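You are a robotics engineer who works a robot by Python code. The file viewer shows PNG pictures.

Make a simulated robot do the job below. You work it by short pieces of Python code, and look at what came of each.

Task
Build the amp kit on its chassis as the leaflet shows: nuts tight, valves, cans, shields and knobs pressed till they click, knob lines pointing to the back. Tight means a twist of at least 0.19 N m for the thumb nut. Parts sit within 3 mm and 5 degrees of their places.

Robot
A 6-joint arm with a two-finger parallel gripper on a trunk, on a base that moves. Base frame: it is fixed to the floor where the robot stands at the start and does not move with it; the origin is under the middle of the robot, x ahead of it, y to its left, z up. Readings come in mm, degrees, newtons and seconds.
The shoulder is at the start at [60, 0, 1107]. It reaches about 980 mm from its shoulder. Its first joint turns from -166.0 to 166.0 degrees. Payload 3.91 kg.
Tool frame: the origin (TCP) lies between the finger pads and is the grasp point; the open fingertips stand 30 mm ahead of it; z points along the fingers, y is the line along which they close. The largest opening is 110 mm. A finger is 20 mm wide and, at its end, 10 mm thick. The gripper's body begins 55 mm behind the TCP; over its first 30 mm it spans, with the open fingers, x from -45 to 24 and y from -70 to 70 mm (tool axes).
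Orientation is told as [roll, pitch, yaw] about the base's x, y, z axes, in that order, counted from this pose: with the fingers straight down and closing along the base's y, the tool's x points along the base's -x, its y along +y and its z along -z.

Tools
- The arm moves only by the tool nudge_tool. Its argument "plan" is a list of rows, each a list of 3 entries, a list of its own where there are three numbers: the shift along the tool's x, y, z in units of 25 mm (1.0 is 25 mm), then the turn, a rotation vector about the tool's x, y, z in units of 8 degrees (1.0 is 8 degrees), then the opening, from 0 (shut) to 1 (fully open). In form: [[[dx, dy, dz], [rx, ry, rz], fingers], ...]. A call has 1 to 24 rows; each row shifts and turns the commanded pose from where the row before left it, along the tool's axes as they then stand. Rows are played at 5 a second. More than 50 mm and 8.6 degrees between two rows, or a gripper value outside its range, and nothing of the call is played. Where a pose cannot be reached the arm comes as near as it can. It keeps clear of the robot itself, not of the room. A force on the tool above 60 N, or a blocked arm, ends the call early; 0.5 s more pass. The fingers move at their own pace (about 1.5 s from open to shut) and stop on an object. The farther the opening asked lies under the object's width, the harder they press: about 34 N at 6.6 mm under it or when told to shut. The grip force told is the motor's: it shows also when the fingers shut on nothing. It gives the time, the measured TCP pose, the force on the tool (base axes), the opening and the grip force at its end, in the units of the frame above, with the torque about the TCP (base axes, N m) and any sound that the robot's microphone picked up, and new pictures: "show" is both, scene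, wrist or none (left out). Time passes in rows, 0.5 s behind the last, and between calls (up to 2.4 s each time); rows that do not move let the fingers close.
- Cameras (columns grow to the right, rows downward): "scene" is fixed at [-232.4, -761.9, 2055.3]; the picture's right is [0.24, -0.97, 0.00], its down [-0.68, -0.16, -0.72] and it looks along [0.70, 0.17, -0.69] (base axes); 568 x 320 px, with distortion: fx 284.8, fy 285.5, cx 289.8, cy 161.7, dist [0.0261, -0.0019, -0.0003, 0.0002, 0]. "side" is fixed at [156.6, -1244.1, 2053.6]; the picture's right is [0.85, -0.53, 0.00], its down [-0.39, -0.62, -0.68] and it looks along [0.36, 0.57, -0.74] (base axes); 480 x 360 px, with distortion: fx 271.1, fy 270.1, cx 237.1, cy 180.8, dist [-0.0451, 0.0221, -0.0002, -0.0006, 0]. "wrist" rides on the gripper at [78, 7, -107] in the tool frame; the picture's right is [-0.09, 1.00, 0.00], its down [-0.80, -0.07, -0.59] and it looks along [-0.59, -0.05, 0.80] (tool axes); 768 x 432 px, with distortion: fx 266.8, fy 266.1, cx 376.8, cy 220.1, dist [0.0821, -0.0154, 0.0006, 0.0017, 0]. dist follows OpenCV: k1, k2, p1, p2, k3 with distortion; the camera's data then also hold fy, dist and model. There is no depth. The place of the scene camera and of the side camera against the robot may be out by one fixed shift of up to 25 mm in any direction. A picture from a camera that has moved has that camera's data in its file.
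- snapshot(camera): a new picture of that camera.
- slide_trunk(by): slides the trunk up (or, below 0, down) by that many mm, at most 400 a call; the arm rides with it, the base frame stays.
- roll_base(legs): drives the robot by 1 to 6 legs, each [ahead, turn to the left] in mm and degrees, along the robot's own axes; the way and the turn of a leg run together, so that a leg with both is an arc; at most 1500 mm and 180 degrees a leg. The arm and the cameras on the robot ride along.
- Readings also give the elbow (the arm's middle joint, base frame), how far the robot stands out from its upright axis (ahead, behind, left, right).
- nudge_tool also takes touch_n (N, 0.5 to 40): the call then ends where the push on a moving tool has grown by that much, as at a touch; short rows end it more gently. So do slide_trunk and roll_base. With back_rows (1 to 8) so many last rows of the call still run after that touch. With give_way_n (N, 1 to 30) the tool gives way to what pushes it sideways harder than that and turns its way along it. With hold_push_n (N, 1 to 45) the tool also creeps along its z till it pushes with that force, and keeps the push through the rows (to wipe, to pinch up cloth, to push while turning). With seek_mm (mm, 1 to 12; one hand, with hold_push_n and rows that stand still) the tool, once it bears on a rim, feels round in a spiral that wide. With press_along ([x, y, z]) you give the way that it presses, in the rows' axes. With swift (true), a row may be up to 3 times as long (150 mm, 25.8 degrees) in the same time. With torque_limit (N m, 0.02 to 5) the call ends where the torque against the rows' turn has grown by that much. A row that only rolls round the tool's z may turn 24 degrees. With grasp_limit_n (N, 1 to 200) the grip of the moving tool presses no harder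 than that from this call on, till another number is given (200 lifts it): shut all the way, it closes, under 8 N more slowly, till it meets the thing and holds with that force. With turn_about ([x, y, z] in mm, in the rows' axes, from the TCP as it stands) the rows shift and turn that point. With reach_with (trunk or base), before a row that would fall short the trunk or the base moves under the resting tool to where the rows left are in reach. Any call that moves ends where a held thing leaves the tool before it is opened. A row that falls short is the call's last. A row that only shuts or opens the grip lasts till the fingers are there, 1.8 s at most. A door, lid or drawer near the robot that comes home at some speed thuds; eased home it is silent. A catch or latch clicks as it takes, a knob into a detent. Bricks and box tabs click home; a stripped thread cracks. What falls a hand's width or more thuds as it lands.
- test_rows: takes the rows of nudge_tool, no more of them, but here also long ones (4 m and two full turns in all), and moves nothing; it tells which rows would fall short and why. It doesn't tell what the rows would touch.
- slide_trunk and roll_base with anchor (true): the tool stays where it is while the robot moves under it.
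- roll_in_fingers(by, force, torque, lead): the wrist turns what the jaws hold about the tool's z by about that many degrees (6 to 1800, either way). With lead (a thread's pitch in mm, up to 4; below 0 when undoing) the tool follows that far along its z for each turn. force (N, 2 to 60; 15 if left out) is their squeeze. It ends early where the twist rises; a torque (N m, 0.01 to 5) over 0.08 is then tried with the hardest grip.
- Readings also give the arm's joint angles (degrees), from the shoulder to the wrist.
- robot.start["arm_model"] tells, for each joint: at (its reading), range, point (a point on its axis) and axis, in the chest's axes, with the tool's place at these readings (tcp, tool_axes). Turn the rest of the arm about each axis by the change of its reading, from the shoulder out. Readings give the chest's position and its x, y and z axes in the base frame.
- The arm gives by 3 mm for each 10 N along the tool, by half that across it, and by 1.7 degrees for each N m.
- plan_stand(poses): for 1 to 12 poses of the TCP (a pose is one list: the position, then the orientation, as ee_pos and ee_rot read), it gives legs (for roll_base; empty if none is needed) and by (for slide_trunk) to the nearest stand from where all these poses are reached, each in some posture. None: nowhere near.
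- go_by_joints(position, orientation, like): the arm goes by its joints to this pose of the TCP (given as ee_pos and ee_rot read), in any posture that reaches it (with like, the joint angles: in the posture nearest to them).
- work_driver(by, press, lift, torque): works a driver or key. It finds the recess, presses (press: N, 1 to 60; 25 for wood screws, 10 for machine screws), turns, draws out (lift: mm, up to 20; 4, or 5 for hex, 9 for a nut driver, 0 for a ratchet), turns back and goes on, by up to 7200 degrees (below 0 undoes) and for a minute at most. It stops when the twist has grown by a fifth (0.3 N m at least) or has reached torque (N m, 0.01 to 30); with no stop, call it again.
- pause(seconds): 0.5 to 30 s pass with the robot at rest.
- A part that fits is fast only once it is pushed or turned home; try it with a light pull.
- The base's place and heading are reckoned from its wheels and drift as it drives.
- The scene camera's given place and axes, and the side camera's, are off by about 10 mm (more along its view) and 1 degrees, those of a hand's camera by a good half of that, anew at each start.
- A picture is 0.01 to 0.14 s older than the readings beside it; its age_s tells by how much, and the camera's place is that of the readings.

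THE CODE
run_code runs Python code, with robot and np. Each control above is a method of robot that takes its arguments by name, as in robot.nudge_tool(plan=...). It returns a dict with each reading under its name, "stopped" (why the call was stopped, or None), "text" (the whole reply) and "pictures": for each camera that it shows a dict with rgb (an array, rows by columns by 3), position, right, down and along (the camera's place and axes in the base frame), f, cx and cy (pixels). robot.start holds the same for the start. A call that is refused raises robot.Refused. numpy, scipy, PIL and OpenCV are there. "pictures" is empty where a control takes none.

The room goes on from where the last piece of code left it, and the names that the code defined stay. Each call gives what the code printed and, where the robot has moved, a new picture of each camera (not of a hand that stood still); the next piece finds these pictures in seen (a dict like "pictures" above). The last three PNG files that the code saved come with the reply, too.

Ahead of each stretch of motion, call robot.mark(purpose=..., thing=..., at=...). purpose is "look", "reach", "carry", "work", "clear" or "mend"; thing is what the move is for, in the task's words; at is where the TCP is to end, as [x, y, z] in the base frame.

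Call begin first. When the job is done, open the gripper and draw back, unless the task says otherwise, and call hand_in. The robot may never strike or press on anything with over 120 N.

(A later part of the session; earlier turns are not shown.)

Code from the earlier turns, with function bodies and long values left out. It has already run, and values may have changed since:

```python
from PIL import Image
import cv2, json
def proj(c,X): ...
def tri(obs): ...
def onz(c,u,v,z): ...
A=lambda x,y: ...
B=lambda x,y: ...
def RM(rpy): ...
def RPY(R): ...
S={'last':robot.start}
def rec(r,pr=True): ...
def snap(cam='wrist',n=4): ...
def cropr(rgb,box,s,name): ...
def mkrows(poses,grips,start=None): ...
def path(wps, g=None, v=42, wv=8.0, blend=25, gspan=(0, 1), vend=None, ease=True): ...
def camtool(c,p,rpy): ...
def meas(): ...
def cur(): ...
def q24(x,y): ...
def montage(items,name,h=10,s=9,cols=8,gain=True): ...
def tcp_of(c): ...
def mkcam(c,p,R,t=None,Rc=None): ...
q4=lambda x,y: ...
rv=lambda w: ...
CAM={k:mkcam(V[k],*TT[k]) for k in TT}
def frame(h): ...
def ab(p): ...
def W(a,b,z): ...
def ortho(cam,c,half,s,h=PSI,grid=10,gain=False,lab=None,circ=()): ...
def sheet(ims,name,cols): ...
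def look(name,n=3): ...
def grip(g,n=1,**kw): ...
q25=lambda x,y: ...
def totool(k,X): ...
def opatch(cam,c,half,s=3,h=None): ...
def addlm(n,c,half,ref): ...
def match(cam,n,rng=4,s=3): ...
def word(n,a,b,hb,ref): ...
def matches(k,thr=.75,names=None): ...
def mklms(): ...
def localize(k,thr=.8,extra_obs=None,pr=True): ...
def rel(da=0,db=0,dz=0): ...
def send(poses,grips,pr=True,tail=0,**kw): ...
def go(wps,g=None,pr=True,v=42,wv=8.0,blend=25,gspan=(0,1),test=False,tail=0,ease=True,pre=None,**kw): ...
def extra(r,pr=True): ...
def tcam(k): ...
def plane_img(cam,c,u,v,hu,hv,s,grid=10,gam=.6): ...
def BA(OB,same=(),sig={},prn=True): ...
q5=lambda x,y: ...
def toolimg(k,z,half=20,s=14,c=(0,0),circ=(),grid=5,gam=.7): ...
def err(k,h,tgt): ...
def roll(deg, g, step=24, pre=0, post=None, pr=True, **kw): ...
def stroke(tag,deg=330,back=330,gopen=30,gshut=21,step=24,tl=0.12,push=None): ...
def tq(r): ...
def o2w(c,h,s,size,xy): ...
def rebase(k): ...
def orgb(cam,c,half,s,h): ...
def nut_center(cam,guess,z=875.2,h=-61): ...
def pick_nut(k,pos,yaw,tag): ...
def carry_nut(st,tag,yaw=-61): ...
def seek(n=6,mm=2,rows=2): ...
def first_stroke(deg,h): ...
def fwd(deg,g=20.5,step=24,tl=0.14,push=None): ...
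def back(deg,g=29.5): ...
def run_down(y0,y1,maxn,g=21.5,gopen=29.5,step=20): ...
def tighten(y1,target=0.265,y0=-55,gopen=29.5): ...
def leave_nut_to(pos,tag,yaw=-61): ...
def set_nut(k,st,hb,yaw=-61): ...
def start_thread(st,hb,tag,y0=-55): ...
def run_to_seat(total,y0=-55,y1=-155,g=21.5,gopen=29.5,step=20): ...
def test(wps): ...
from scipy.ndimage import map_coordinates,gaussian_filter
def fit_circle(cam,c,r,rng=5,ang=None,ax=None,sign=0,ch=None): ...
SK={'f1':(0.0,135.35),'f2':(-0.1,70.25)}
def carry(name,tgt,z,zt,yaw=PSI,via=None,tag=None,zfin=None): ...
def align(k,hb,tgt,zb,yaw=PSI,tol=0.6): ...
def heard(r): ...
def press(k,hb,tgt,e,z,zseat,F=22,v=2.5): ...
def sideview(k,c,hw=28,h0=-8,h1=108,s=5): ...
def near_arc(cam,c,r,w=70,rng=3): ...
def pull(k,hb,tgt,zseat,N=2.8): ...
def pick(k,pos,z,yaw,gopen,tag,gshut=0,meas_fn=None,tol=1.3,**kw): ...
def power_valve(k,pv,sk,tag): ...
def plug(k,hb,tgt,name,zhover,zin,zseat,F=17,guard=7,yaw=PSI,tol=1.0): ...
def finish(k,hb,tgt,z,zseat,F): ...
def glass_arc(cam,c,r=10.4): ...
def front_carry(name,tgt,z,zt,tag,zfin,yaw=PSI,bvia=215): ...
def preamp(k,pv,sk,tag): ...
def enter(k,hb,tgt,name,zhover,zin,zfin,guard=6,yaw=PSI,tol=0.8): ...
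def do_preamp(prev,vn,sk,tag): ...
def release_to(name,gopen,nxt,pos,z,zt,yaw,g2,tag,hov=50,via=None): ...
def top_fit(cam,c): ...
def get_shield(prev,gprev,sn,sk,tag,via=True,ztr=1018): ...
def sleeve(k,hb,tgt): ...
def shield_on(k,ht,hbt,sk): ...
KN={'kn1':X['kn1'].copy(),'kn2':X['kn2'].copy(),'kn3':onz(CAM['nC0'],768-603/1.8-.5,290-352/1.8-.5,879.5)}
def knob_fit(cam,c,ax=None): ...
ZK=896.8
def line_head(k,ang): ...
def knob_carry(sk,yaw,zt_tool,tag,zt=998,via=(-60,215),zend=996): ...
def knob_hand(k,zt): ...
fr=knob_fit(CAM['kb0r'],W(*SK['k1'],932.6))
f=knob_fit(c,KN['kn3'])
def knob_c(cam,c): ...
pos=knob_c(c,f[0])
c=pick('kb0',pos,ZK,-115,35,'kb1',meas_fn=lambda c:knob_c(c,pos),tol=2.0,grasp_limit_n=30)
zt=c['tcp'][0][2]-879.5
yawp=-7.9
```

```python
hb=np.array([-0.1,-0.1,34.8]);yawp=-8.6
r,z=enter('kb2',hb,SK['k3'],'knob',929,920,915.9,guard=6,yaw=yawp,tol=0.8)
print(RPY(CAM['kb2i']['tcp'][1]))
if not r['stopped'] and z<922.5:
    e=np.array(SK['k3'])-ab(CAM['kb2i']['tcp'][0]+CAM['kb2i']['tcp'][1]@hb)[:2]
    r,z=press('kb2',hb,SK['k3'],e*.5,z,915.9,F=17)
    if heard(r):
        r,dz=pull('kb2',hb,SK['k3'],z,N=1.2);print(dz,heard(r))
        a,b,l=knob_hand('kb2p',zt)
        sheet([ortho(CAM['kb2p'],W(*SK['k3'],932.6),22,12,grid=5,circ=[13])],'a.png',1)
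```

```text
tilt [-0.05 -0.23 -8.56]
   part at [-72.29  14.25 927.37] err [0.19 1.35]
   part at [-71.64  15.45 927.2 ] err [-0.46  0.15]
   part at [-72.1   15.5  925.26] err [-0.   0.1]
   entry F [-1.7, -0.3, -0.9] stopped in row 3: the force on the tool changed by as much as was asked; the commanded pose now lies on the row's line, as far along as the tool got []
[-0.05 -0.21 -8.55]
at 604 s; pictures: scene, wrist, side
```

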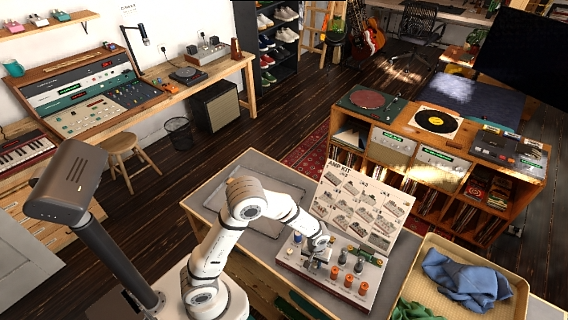

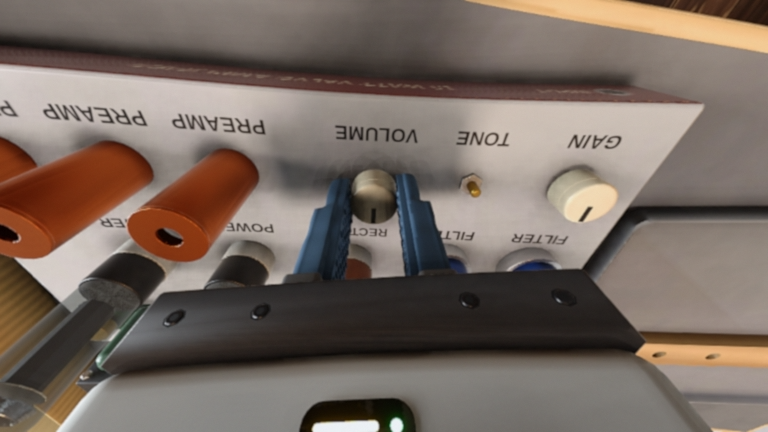

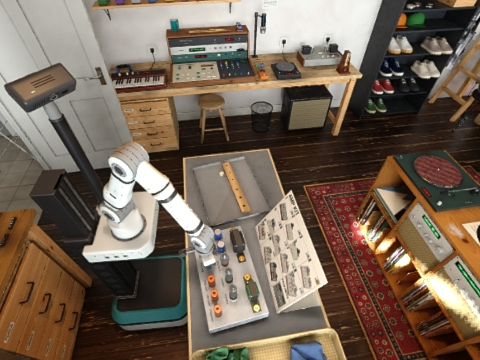

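```python
a,b,l=knob_hand('kb2i',zt)
r=seek(6,2);print(r['text'][:700])
look('kb2s');localize('kb2s',pr=False);e,z=err('kb2s',hb,SK['k3']);print(RPY(CAM['kb2s']['tcp'][1]))
sheet([toolimg('kb2',zt,22,10,circ=[13.1]),toolimg('kb2s',zt,22,10,circ=[13.1])],'a.png',2)
```

```text
top (array([-2.89, -1.85, 18.11]), np.float64(13.07847389047538), np.float64(4.760148854446048)) far edge -15.968512484075752
bottom (array([-0.17, -0.08, 34.81]), np.float64(13.050286547898928), np.float64(8.41946078835821)) near edge 12.876987025339183
line 224.78256192638722 -53.332958973166036
t 606.1 pos [ 353.9 -719.1  951.6] rot [ 0.  -0.3 -8.4] F [-0.5, -0.4, 0.7] T [0.01, 0.02, -0.01] grip 25.2 26.8 stopped stopped in row 2: it sank and bears again, or is held from two sides; the commanded pose is now the measured one
   >> ['mean force: [-0.74, 0.25, 2.61]', "joints allow a turn about the tool's z of: [220.0, -120.0]", 'the tool went since the first touch: [-0.4, 0.0, -0.8]', 'heard: snap']
time: 606.1
ee_pos: [353.9, -719.1, 951.6]
ee_rot: [0.0, -0.3, -8.4]
contact_force: [-0.5, -0.4, 0.7]
mean force: [-0.74, 0.25, 2.61]
ft_torque: [0.01, 0.02, -0.01]
grip_width: 25.2
finger_force: 26.8
joint angles: [30.8, 25.2, 0.0, 123.7, 0.4, 30.9, -48.4]
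elbow: [230.3, -534.9, 1455.1]
joints allow a turn about the tool's z of: [220.0, -120.0]
the tool went since the first touch: [-0.4, 0.0, -0.8]
trunk travel left (down, up): [-533.0, 77.0]
robot x, y, heading: [65.3, -336.4, -25.6]
stands out: [487.0, 260.0, 263.0, 280.0]
chest position: [65.2, -334.9, 1107.2]
chest axes: [[0.9008, -0.4342, 0.0], [0.4342, 0.9008, 0.0], [0.0, 0.0, 1.0]]
heard: snap
stopped in row 2: it sank and bears agai
   part at [-72.59  15.45 915.73] err [0.49 0.15]
[ 0.08 -0.29 -8.51]
at 606 s; pictures: scene, wrist, side, a.png
```

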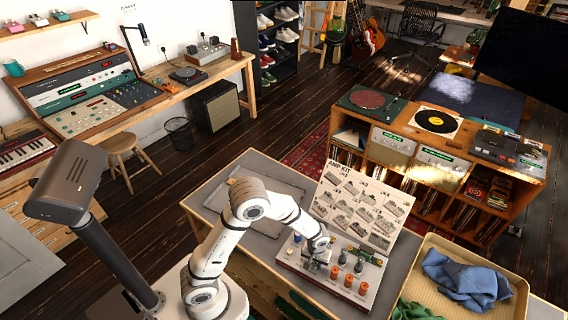

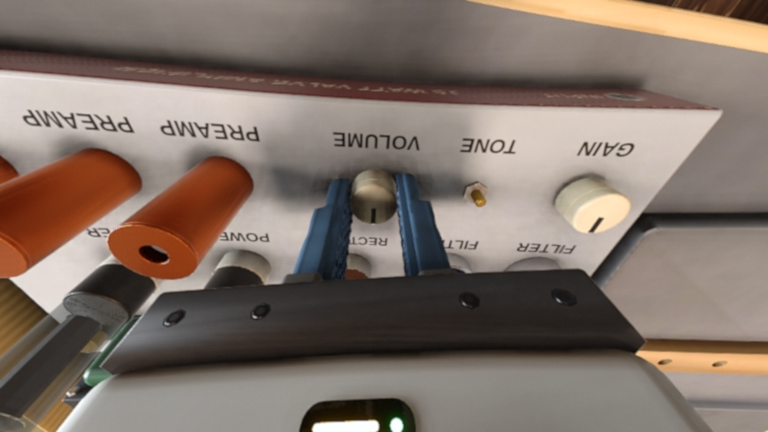

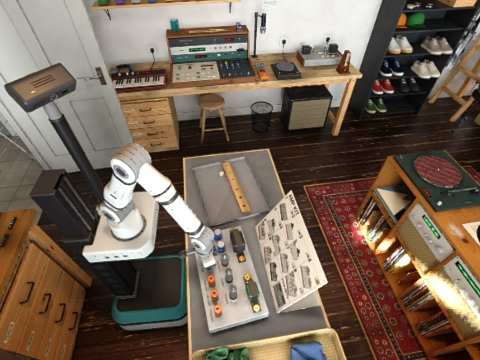

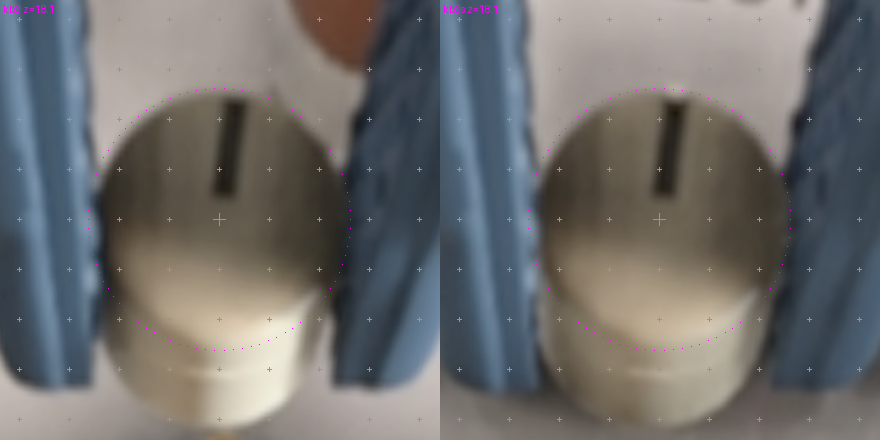

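```python
r,dz=pull('kb2',hb,SK['k3'],z,N=2.2);print(dz,heard(r))
sheet([ortho(CAM['kb2p'],W(*SK['k3'],932.5),22,12,grid=5,circ=[13])],'a.png',1)
```

```text
part at [-72.58  15.45 915.75] err [0.48 0.15]
pull: up 1.1 ['mean force: [0.19, -0.02, -2.57]'] rose 0.0
0.015694502966198343 []
at 607 s; pictures: scene, wrist, side, a.png
```

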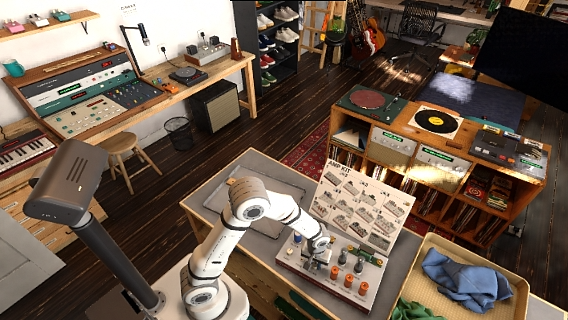

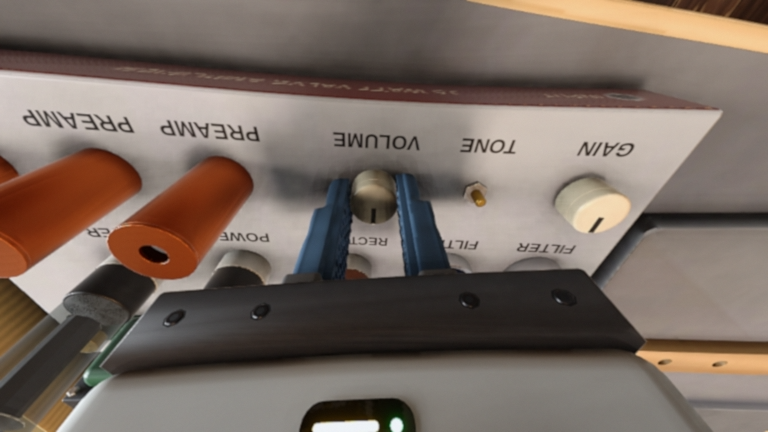

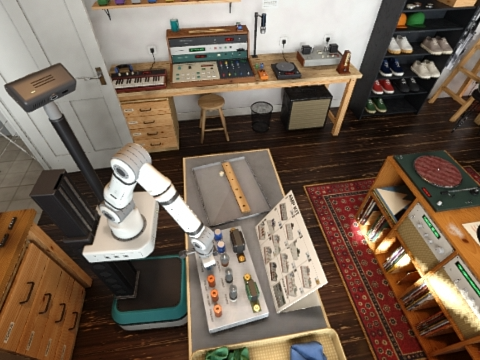

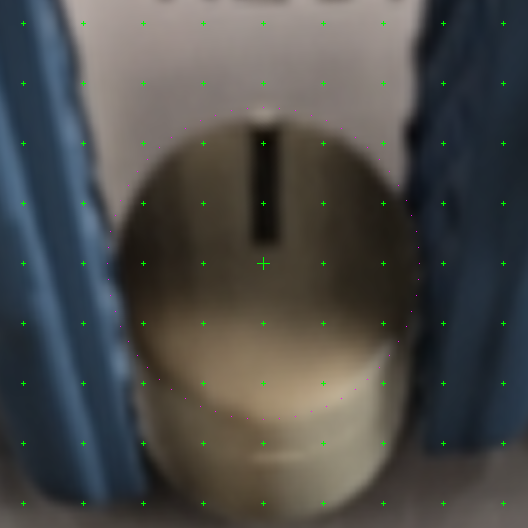

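```python
print(robot.test_rows(plan=mkrows([(np.r_[KN['kn2'][:2],ZK],RM([0,0,0])),(W(-70,210,1000),RM([0,0,-100])),(W(*SK['k2'],1000),RM([0,0,-148])),(W(*SK['k2'],945),RM([0,0,-148]))],[.3]*4))['text'])
c=release_to('knob',35,'knob',KN['kn2'],ZK,1000,0,35,'kc0',hov=36,via=[(W(-66,190,1000),None)])
f=knob_fit(c,KN['kn2']);pos=knob_c(c,f[0]);print(f,pos,c['tcp'][0],RPY(c['tcp'][1]))
sheet([ortho(c,pos,45,6,h=-13.5,circ=[13]),ortho(CAM['kb0'],W(*SK['k1'],932.5),1,1),ortho(CAM['kc0r'],W(*SK['k3'],932.5),22,12,grid=5,circ=[13])][::2],'a.png',2)
```

```text
every row is in reach
t 607.5 pos [ 355.5 -719.9  951. ] rot [ 0.  -0.2 -8.4] F [0.0, 0.8, 0.1] T [-0.01, -0.01, 0.02] grip 35.0 0.0 stopped None
   >> ['mean force: [-0.04, 0.15, -0.68]', "joints allow a turn about the tool's z of: [220.0, -120.0]"]
t 611.8 pos [ 692.  -224.7  932.3] rot [-0.2  0.3 -0.4] F [0.2, -0.8, 0.2] T [-0.01, 0.0, 0.03] grip 35.0 0.1 stopped None
   M-C [ 0.05  1.22 -0.5 ] [-0.2  0.3 -0.4] M ab [113.12 584.33 932.3 ]
   >> ["joints allow a turn about the tool's z of: [160.0, -180.0]"]
   knob length 24.79 x,y -0.59 -0.03
(array([ 692.27, -227.16,  879.58]), np.float64(12.984944710154519), np.float64(125.5), np.float64(130.66710018083543), np.float64(-0.6212103984268323)) [ 692.86 -227.21  879.5 ] [ 692.55 -225.38  932.36] [-0.24  0.15 -0.24]
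at 612 s; pictures: scene, wrist, side, a.png
```

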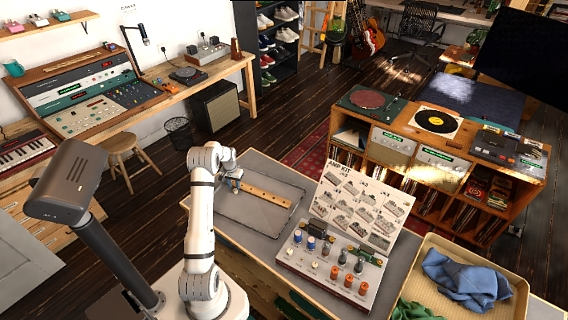

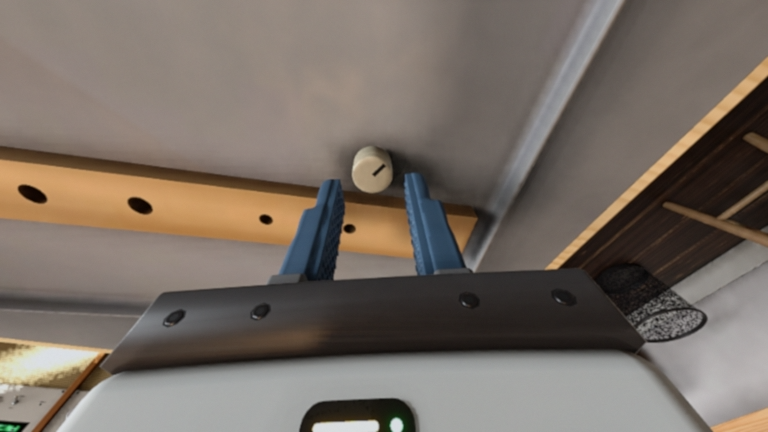

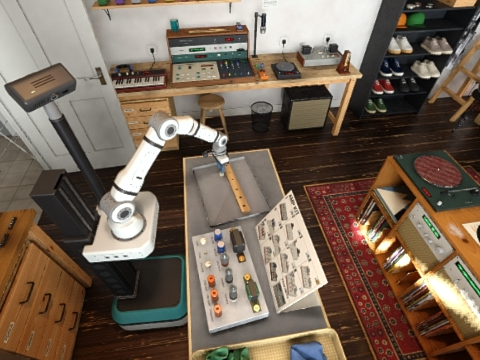

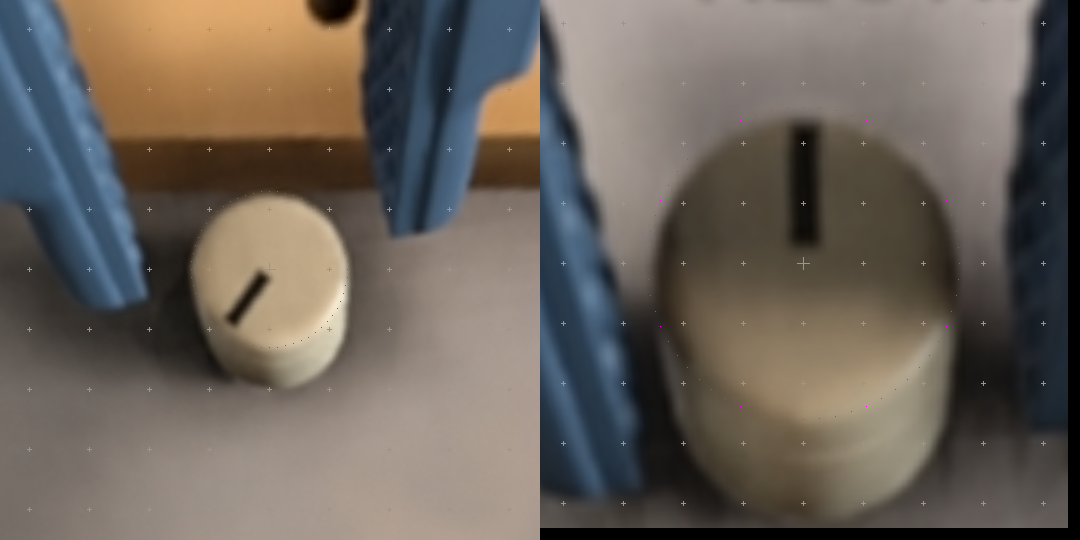

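```python
pos=(pos+f[0])/2
c=pick('kc0',pos,ZK,-2,35,'kc1',meas_fn=lambda c:knob_c(c,pos),tol=2.0,grasp_limit_n=30)
zt=c['tcp'][0][2]-879.5
a,b,l=knob_hand('kc1',zt);print(zt,RPY(c['tcp'][1]))
sheet([toolimg('kc1',zt,22,10,circ=[13]),toolimg('kc1',zt+16.7,22,10,circ=[13])],'a.png',2)
```

```text
knob length 25.24 x,y -0.62 0.32
   off before closing [0.32 1.12 0.  ] z 897.2542292435637
t 614.1 pos [ 693.3 -226.2  897.5] rot [ 0.1 -0.2 -1.8] F [0.0, -0.1, 0.5] T [0.01, -0.01, 0.0] grip 25.1 27.3 stopped None
   >> ['mean force: [0.03, 0.12, -0.05]', "joints allow a turn about the tool's z of: [150.0, -180.0]"]
top (array([-0.22, -0.26, 18.2 ]), np.float64(13.0694497246539), np.float64(7.530335582039876)) far edge -13.293951585367271
bottom (array([ 0.01, -0.15, 34.9 ]), np.float64(13.127659246197732), np.float64(8.039730676018184)) near edge 13.136557201687161
line 48.700377718706086 129.37833611420382
18.198642120551767 [ 0.07 -0.08 -1.92]
at 614 s; pictures: scene, wrist, side, a.png
```

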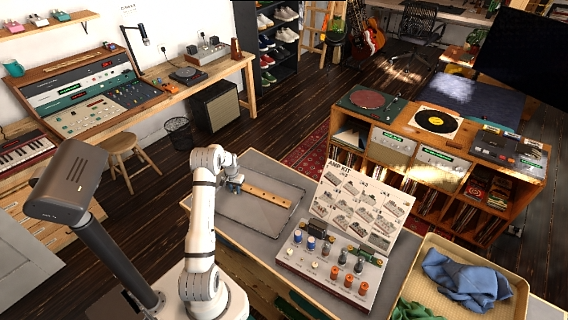

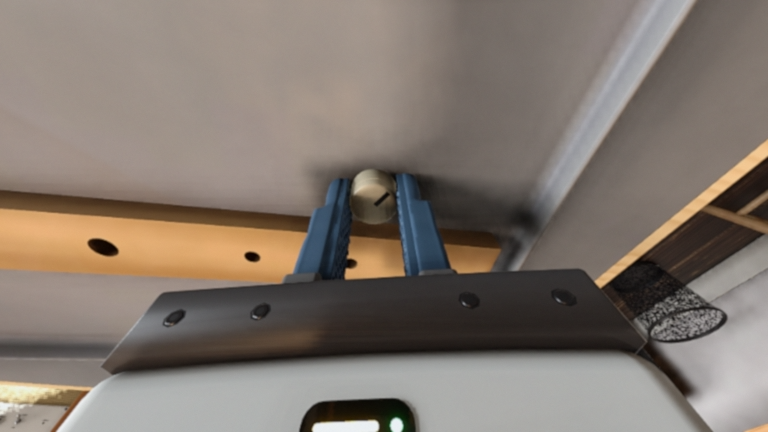

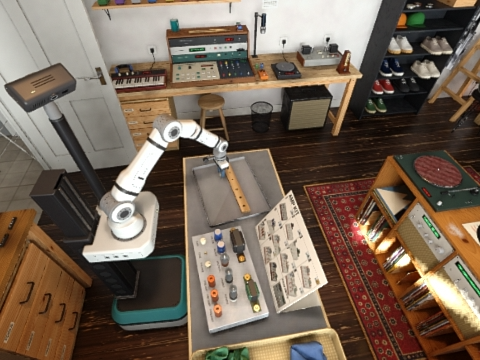

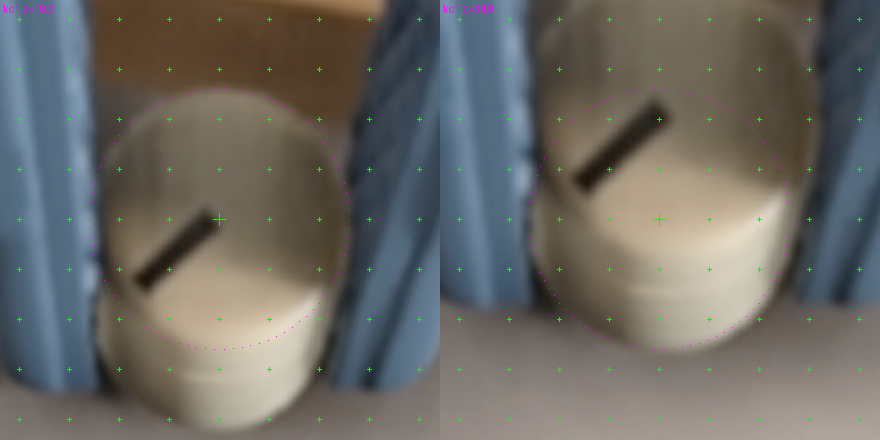

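```python
yawp=-148.0
p=S['C'][0];robot.mark(purpose='carry',thing='knob',at=W(*SK['k2'],915.8+34.9).tolist())
r=go([(np.r_[p[:2],945],None),(W(-78,205,1004),[0,0,-122]),(W(*SK['k2'],999),[0,0,yawp])],blend=25,wv=8.4)
look('kc2');localize('kc2')
a,b,l=knob_hand('kc2',zt)
sheet([toolimg('kc2',zt,22,10,circ=[13.1]),toolimg('kc2',zt+16.7,22,10,circ=[13.1]),ortho(CAM['kc2'],W(*SK['k2'],914.3),22,10,grid=5,circ=[3,5.5]),ortho(CAM['kc2'],W(*SK['k1'],932.6),22,10,grid=5,circ=[13])],'a.png',2)
```

```text
t 618.6 pos [ 372.4 -664.6  998.2] rot [  -0.3    0.4 -147.9] F [0.3, -0.7, -0.8] T [0.02, 0.03, -0.01] grip 25.1 27.4 stopped None
   M-C [ 0.17 -3.14 -0.8 ] [ 0.47 -0.18  0.1 ] M ab [-71.06  72.73 998.2 ]
   >> ["joints allow a turn about the tool's z of: [70.0, -270.0]"]
loc kc2 8 lm ['FIL1R', 'FIL2L', 'FIL2R', 'RECTL', 'RECTR', 'POW1L', 'POW1R', 'TONEL'] dx [ 0.09  0.81  0.05 -0.02 -0.01 -0.07] rms px 0.08 
   TCP ab [-71.52  72.74 998.24] [  -0.25    0.26 -147.97]  C ab [-72.1  75.7 999. ]
top (array([ 0.05,  0.4 , 18.2 ]), np.float64(13.1946663243858), np.float64(7.9931527540626055)) far edge -13.145943741811358
bottom (array([ 0.26, -0.37, 34.9 ]), np.float64(13.256944333453223), np.float64(6.32401216769574)) near edge 13.520803635070225
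line 51.296079176512514 -19.263493081881055
at 619 s; pictures: scene, wrist, side, a.png
```

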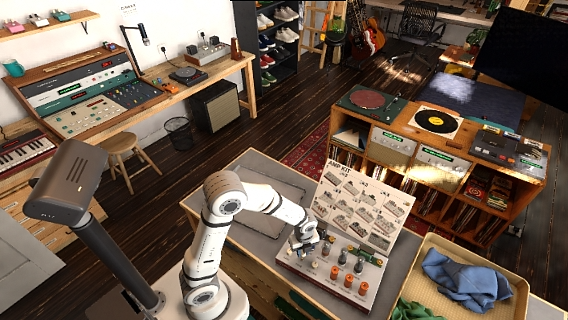

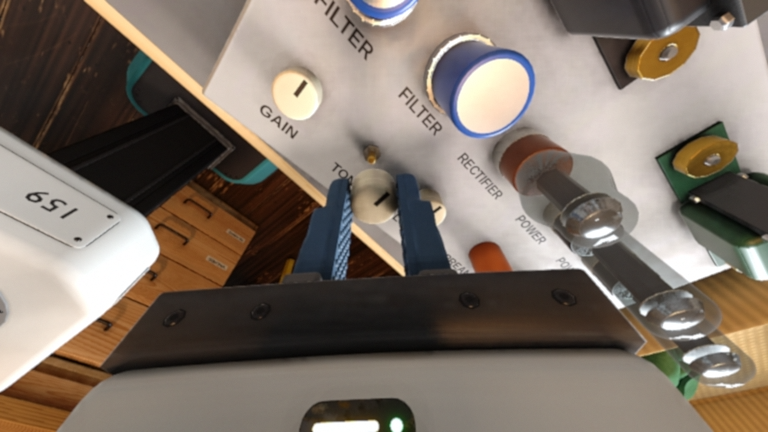

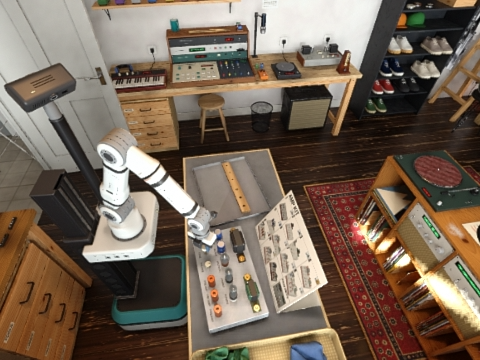

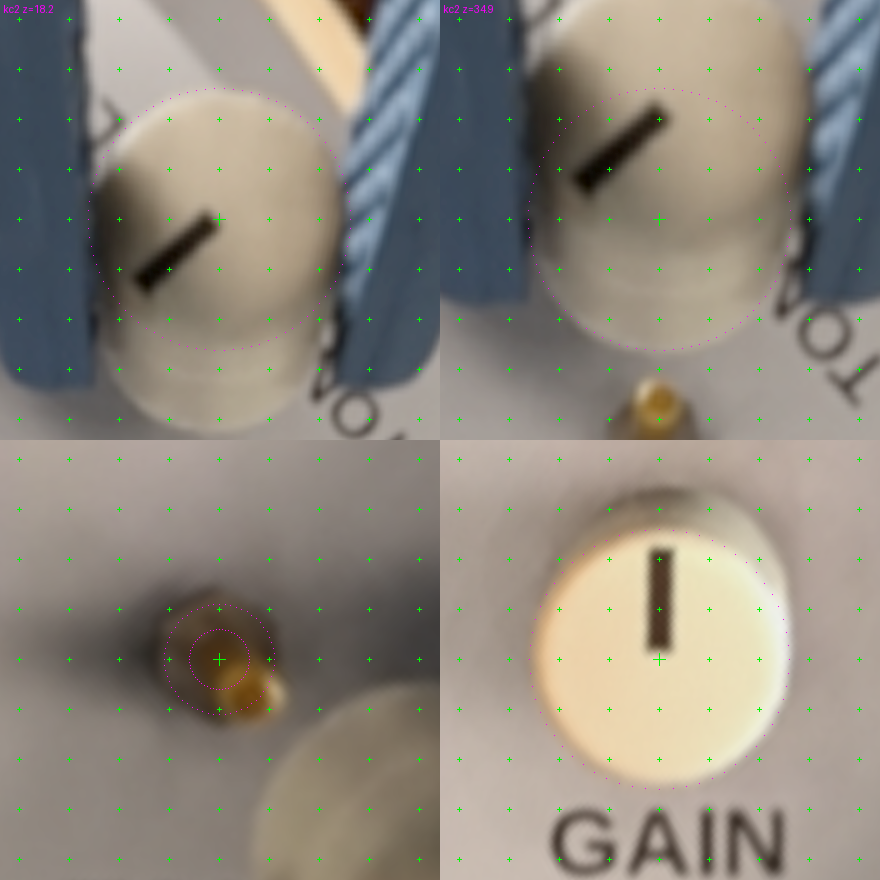

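```python
from scipy.ndimage import grey_closing,label as cc_label
def line_pca(cam,c,s=10):
    g=cv2.cvtColor(cam['rgb'],cv2.COLOR_RGB2GRAY).astype(float)
    xs=np.arange(-13,13,1/s);X,Y=np.meshgrid(xs,xs,indexing='ij');P=np.array(c,float)+np.stack([X,Y,0*X],-1)
    uv=proj(cam,P.reshape(-1,3));I=map_coordinates(g,[uv[:,1],uv[:,0]],order=3,mode='nearest').reshape(X.shape)
    yy,xx=np.mgrid[-22:23,-22:23];B=grey_closing(I,footprint=xx**2+yy**2<=22**2)
    D=(1-I/B)*(X**2+Y**2<12.2**2);lab,n=cc_label(D>.5*D.max());sz=[(lab==i).sum() for i in range(1,n+1)];m=lab==1+int(np.argmax(sz))
    w=D[m];pts=np.stack([X[m],Y[m]],1);mu=(w[:,None]*pts).sum(0)/w.sum();C=np.cov((pts-mu).T,aweights=w);ev,U=np.linalg.eigh(C);u=U[:,1]*np.sign(U[:,1]@mu)
    return round(float(np.degrees(np.arctan2(u[1],u[0]))),2),mu.round(2),np.sqrt(12*ev).round(1)
for k in ['kc1','kc2']: print(k,line_pca(tcam(k),[0,0,zt]))
print('kc0 world',line_pca(CAM['kc0'],pos),line_pca(CAM['kc1o'],pos))
print('GAIN',[line_pca(CAM[k],W(*SK['k1'],932.5)) for k in ['kb0r','kb2','kb2p','kc2']])
print('VOLUME',[line_pca(CAM[k],W(*SK['k3'],932.5)) for k in ['kb2p','kc0r']])
```

```text
kc1 (47.56, array([3.21, 4.48]), array([2. , 9.9]))
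kc2 (48.64, array([3.46, 4.59]), array([1.9, 9.7]))
kc0 world (130.88, array([-3.44,  4.65]), array([1.9, 9.4])) (130.77, array([-2.88,  4.2 ]), array([2. , 9.8]))
GAIN [(-16.98, array([ 5.81, -2.3 ]), array([2.1, 9.7])), (-17.02, array([ 6.4, -1.3]), array([2. , 9.4])), (-17.01, array([ 6.72, -1.15]), array([2.2, 9.5])), (-17.34, array([ 5.7 , -1.67]), array([2.1, 9.8]))]
VOLUME [(-16.49, array([ 6.11, -1.88]), array([2. , 9.3])), (-15.83, array([ 6.17, -1.84]), array([2.1, 9.6]))]
at 619 s; pictures: none, as the robot has not moved
```

```python
hb=np.array([0.05,-0.1,34.9]);yawp=-148.4
r,z=enter('kc2',hb,SK['k2'],'knob',930,920,915.8,guard=6,yaw=yawp,tol=0.8)
print(RPY(CAM['kc2i']['tcp'][1]))
okk=False
if not r['stopped'] and z<922.5:
    e=np.array(SK['k2'])-ab(CAM['kc2i']['tcp'][0]+CAM['kc2i']['tcp'][1]@hb)[:2]
    r,z=press('kc2',hb,SK['k2'],e*.5,z,915.8,F=12);okk=bool(heard(r))
elif 922.5<=z<927.5:
    r=seek(6,2);look('kc2s');localize('kc2s',pr=False);e,z=err('kc2s',hb,SK['k2']);okk=bool(heard(r))
if okk:
    r,dz=pull('kc2',hb,SK['k2'],z,N=1.6);print(dz,heard(r))
    print(line_pca(CAM['kc2p'],W(*SK['k2'],932.5)))
    sheet([ortho(CAM['kc2p'],W(*SK['k2'],932.5),22,12,grid=5,circ=[13])],'a.png',1)
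```

```text
tilt [   0.25    0.11 -148.37]
   part at [-71.62  77.39 928.88] err [-0.48 -1.69]
   part at [-71.71  75.68 928.41] err [-0.39  0.02]
   part at [-71.61  75.57 920.63] err [-0.49  0.13]
   entry F [0.0, -0.1, -1.0] None []
[   0.18    0.02 -148.38]
press: F [-0.1, -1.4, 14.0] T [0.02, 0.09, -0.02] ['heard: snap'] None
   part at [-72.05  75.6  915.29] err [-0.05  0.1 ]
   part at [-72.04  75.6  915.29] err [-0.06  0.1 ]
pull: up 6.1 ['mean force: [0.51, -2.87, -2.33]'] rose -0.0
-0.001152894368374291 []
(-16.76, array([ 5.59, -2.16]), array([1.9, 9.7]))
at 623 s; pictures: scene, wrist, side, a.png
```

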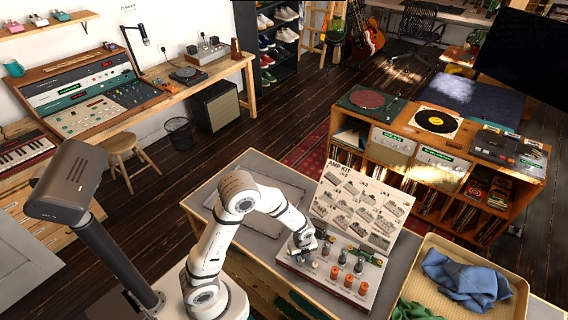

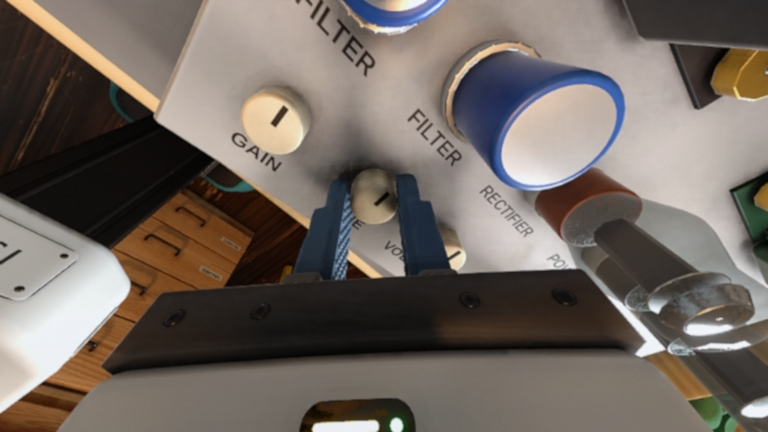

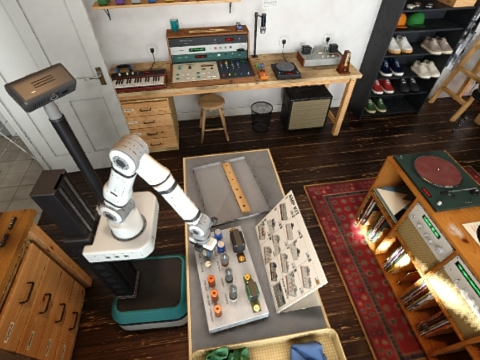

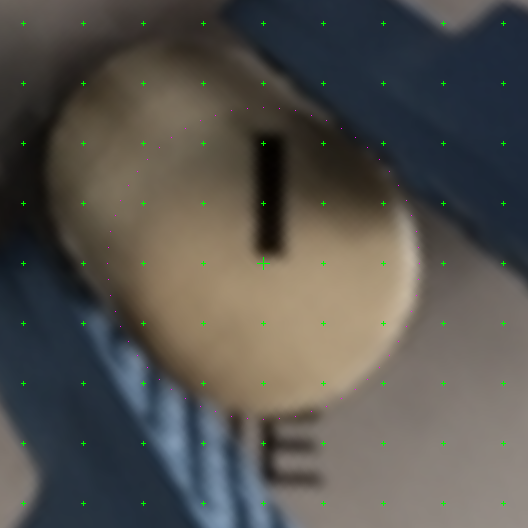

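```python
end=W(-135,10,1150)
robot.mark(purpose='clear',thing='knob',at=end.tolist())
r=grip(36/110);look('kdr');localize('kdr',pr=False);rebase('kdr')
p=S['C'][0]
r=go([(np.r_[p[:2],1060],[0,0,S['yaw']]),(end,None)],g=.7,gspan=(.5,1),blend=30)
look('fin');localize('fin')
Image.fromarray(CAM['fin']['rgb']).resize((1536,864),Image.BICUBIC).save('a.png')
```

```text
t 624.1 pos [ 371.  -660.2  951.6] rot [   0.2    0.1 -148.4] F [-0.3, -0.2, -0.4] T [-0.03, 0.0, -0.02] grip 35.9 0.0 stopped None
   >> ['mean force: [-0.01, -0.72, -0.8]', "joints allow a turn about the tool's z of: [70.0, -270.0]"]
t 626.1 pos [ 292.7 -708.3 1152.2] rot [  -0.1    0.  -148.4] F [-0.4, 1.1, -1.1] T [0.02, 0.01, -0.02] grip 76.4 0.1 stopped None
   M-C [-0.8 -1.3  2.2] [ 0.09  0.05 -0.03] M ab [-135.4     8.53 1152.2 ]
   >> ["joints allow a turn about the tool's z of: [80.0, -250.0]"]
loc fin 12 lm ['RECTR', 'POW1L', 'POW1R', 'POW2L', 'POW2R', 'PRE1L', 'PRE1R', 'PRE2R', 'TONEL', 'TONER', 'VOLL', 'VOLR'] dx [ 0.27  0.55  0.11  0.07 -0.05 -0.08] rms px 0.04 
   TCP ab [-134.39    8.1  1152.01] [  -0.12   -0.06 -148.34]  C ab [-135.   10. 1150.]
at 626 s; pictures: scene, wrist, side, a.png
```

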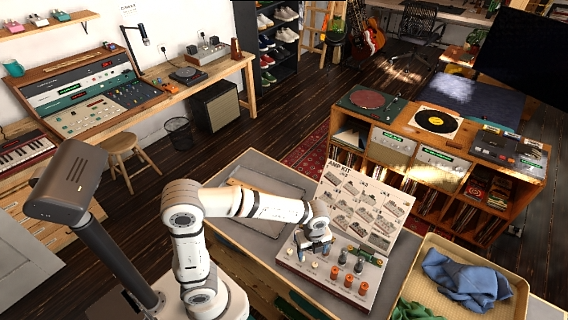

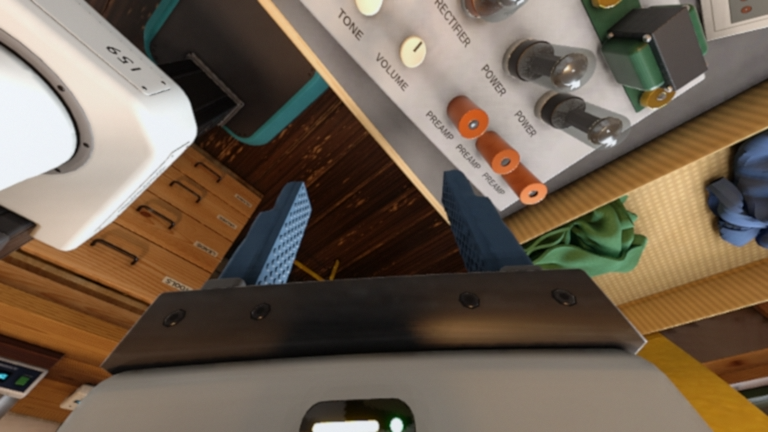

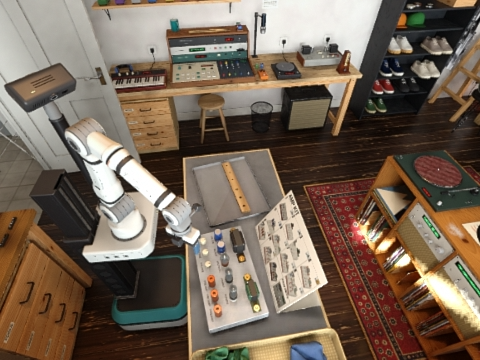

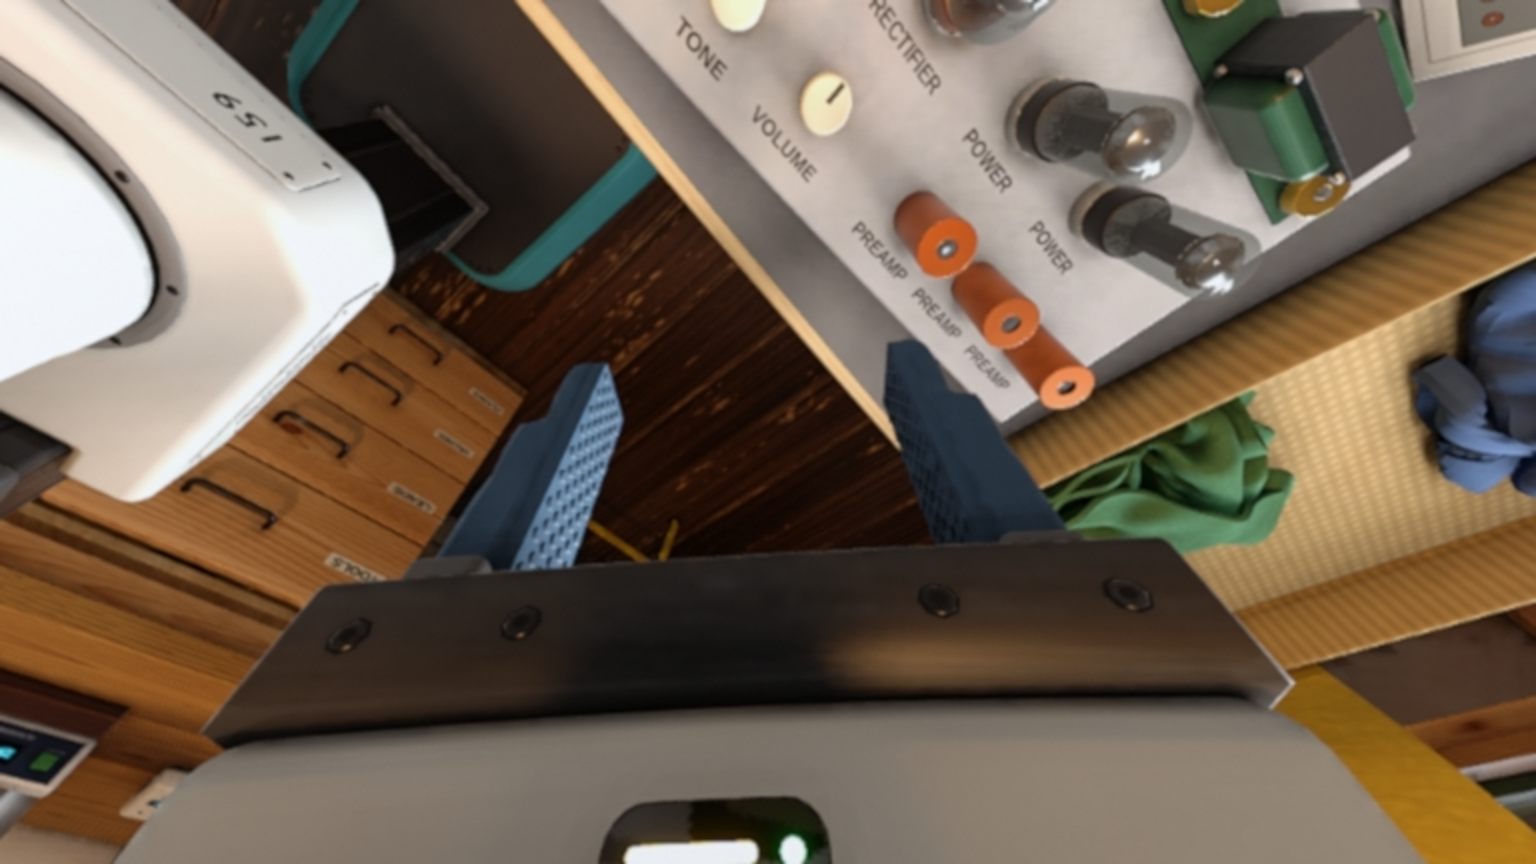

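```python
print('TONE after release',line_pca(CAM['kdr'],W(*SK['k2'],932.4)),'GAIN',line_pca(CAM['kdr'],W(*SK['k1'],932.5)),'VOLUME',line_pca(CAM['fin'],W(*SK['k3'],932.5)))
ims=[]
for n in ['pre1','pre2','pre3']:
    ims.append(ortho(CAM['fin'],W(*SK[n],972.6),22,6,grid=5,circ=[4.8,14.6],lab=n+' fin'))
for n in ['k1','k2']:
    ims.append(ortho(CAM['kdr'],W(*SK[n],932.5),22,6,grid=5,circ=[13],lab=n))
ims.append(ortho(CAM['fin'],W(*SK['k3'],932.5),22,6,grid=5,circ=[13],lab='k3'))
ims.append(ortho(CAM['ka2b'],W(*SK['f1'],973),22,6,grid=5,circ=[17.5],lab='f1'))
ims.append(ortho(CAM['kdr'],W(*SK['f2'],973),22,6,grid=5,circ=[17.5],lab='f2'))
ims.append(ortho(CAM['kb2'],W(*SK['pre1'],972.6),22,6,grid=5,circ=[4.8,14.6],lab='pre1 kb2'))
sheet(ims,'a.png',3)
b=robot.snapshot(camera='side')['pictures']['side']['rgb'];a=robot.snapshot(camera='scene')['pictures']['scene']['rgb']
Image.fromarray(b[140:350,160:340]).resize((900,1050),Image.BICUBIC).save('b.png');Image.fromarray(a[140:320,190:430]).resize((1200,900),Image.BICUBIC).save('c.png')
```

```text
TONE after release (-15.92, array([ 5.49, -2.01]), array([2. , 9.7])) GAIN (-17.13, array([ 5.58, -1.64]), array([2.2, 9.9])) VOLUME (-16.5, array([ 5.81, -1.92]), array([2. , 9.2]))
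at 626 s; pictures: a.png, b.png, c.png
```

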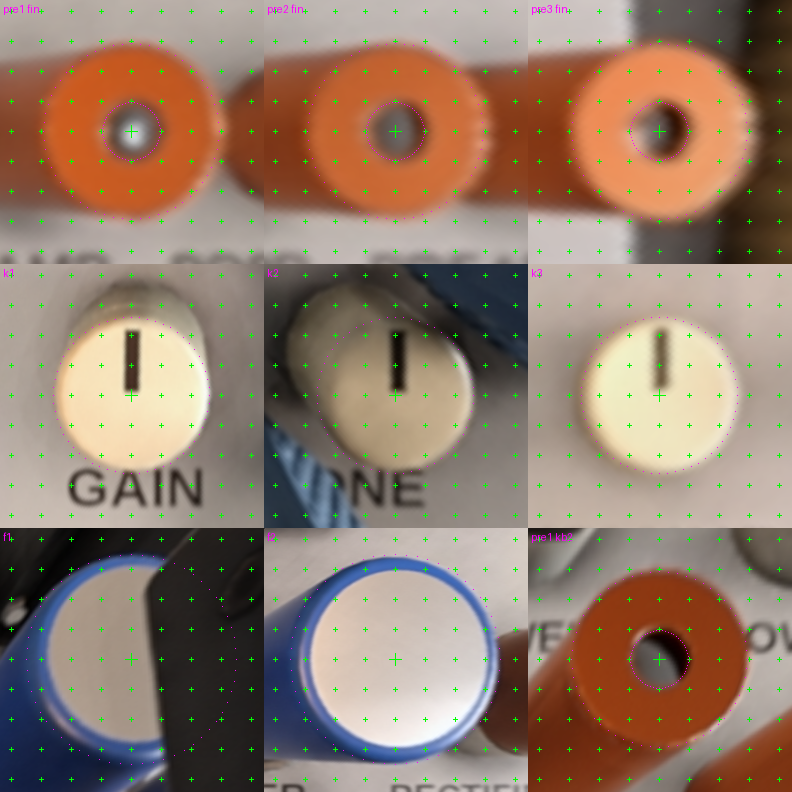

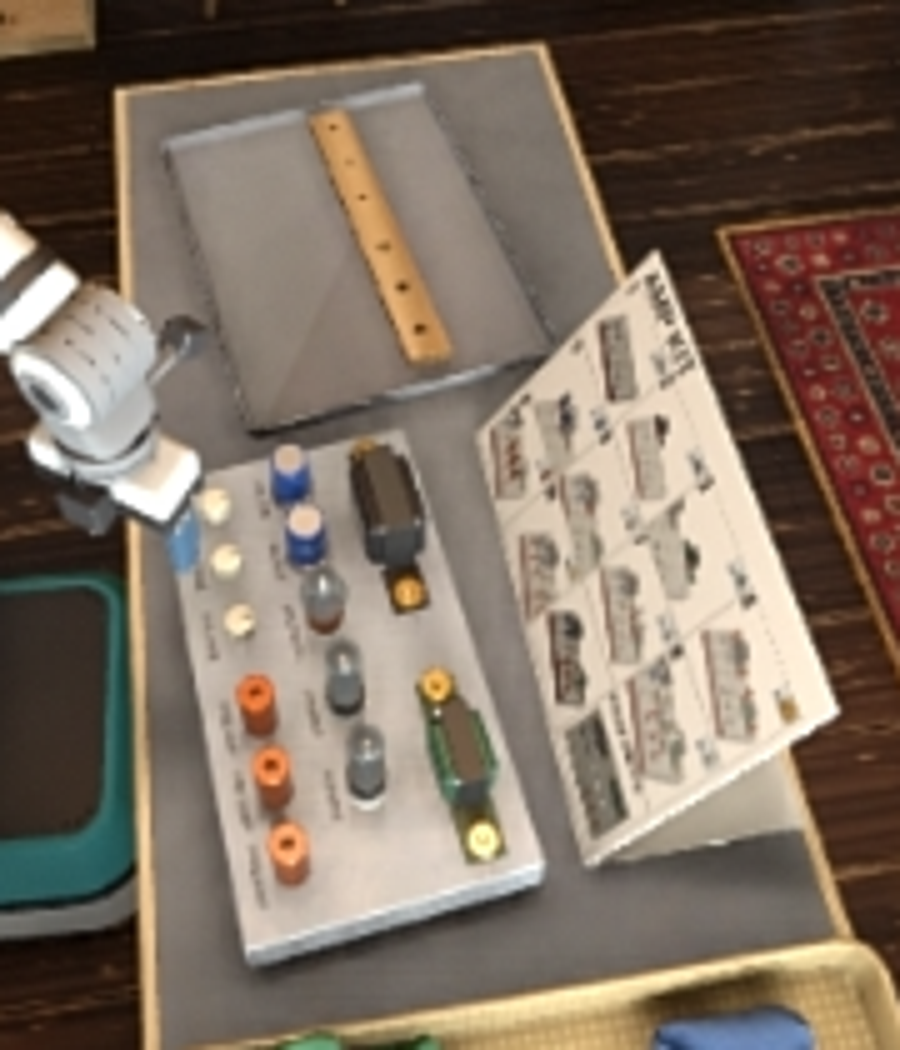

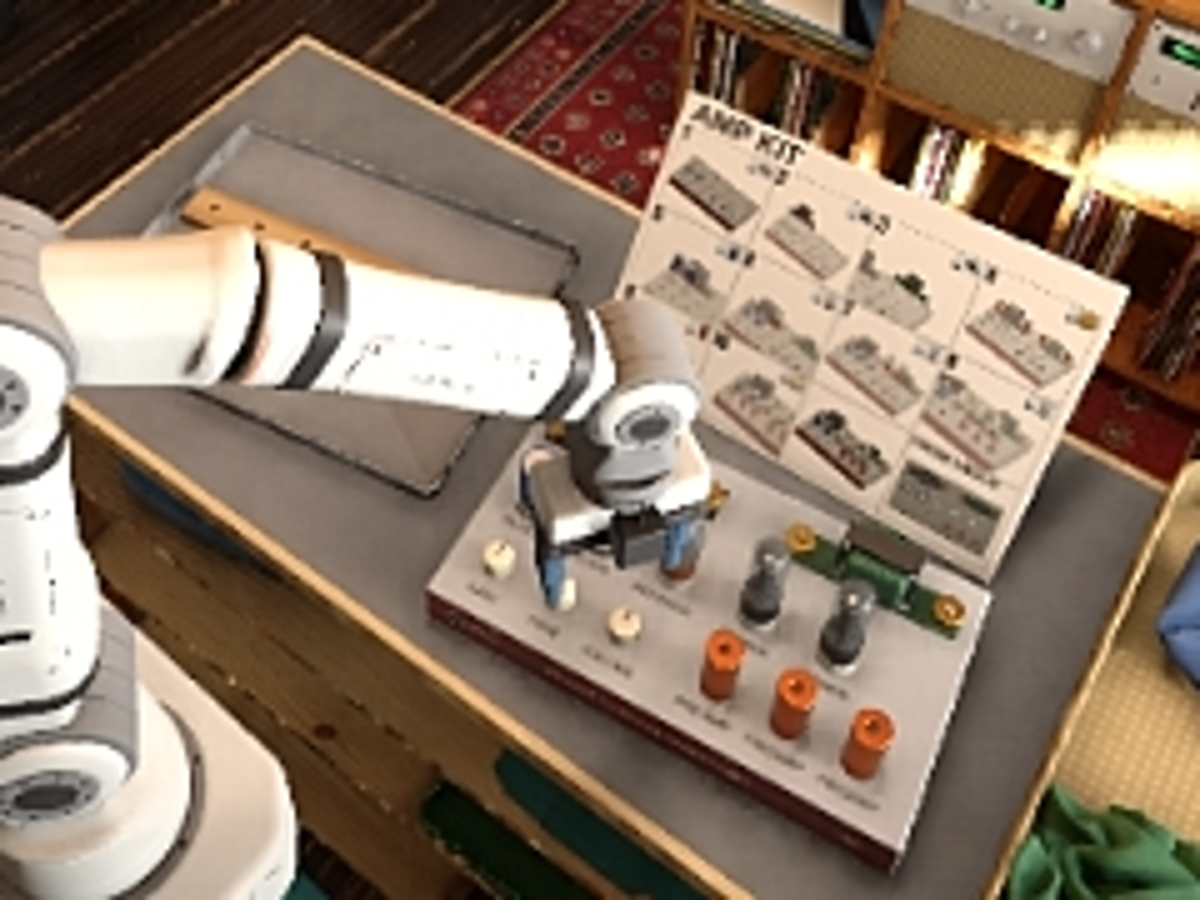

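Request:
hand_in()

```text
Handed in.
```

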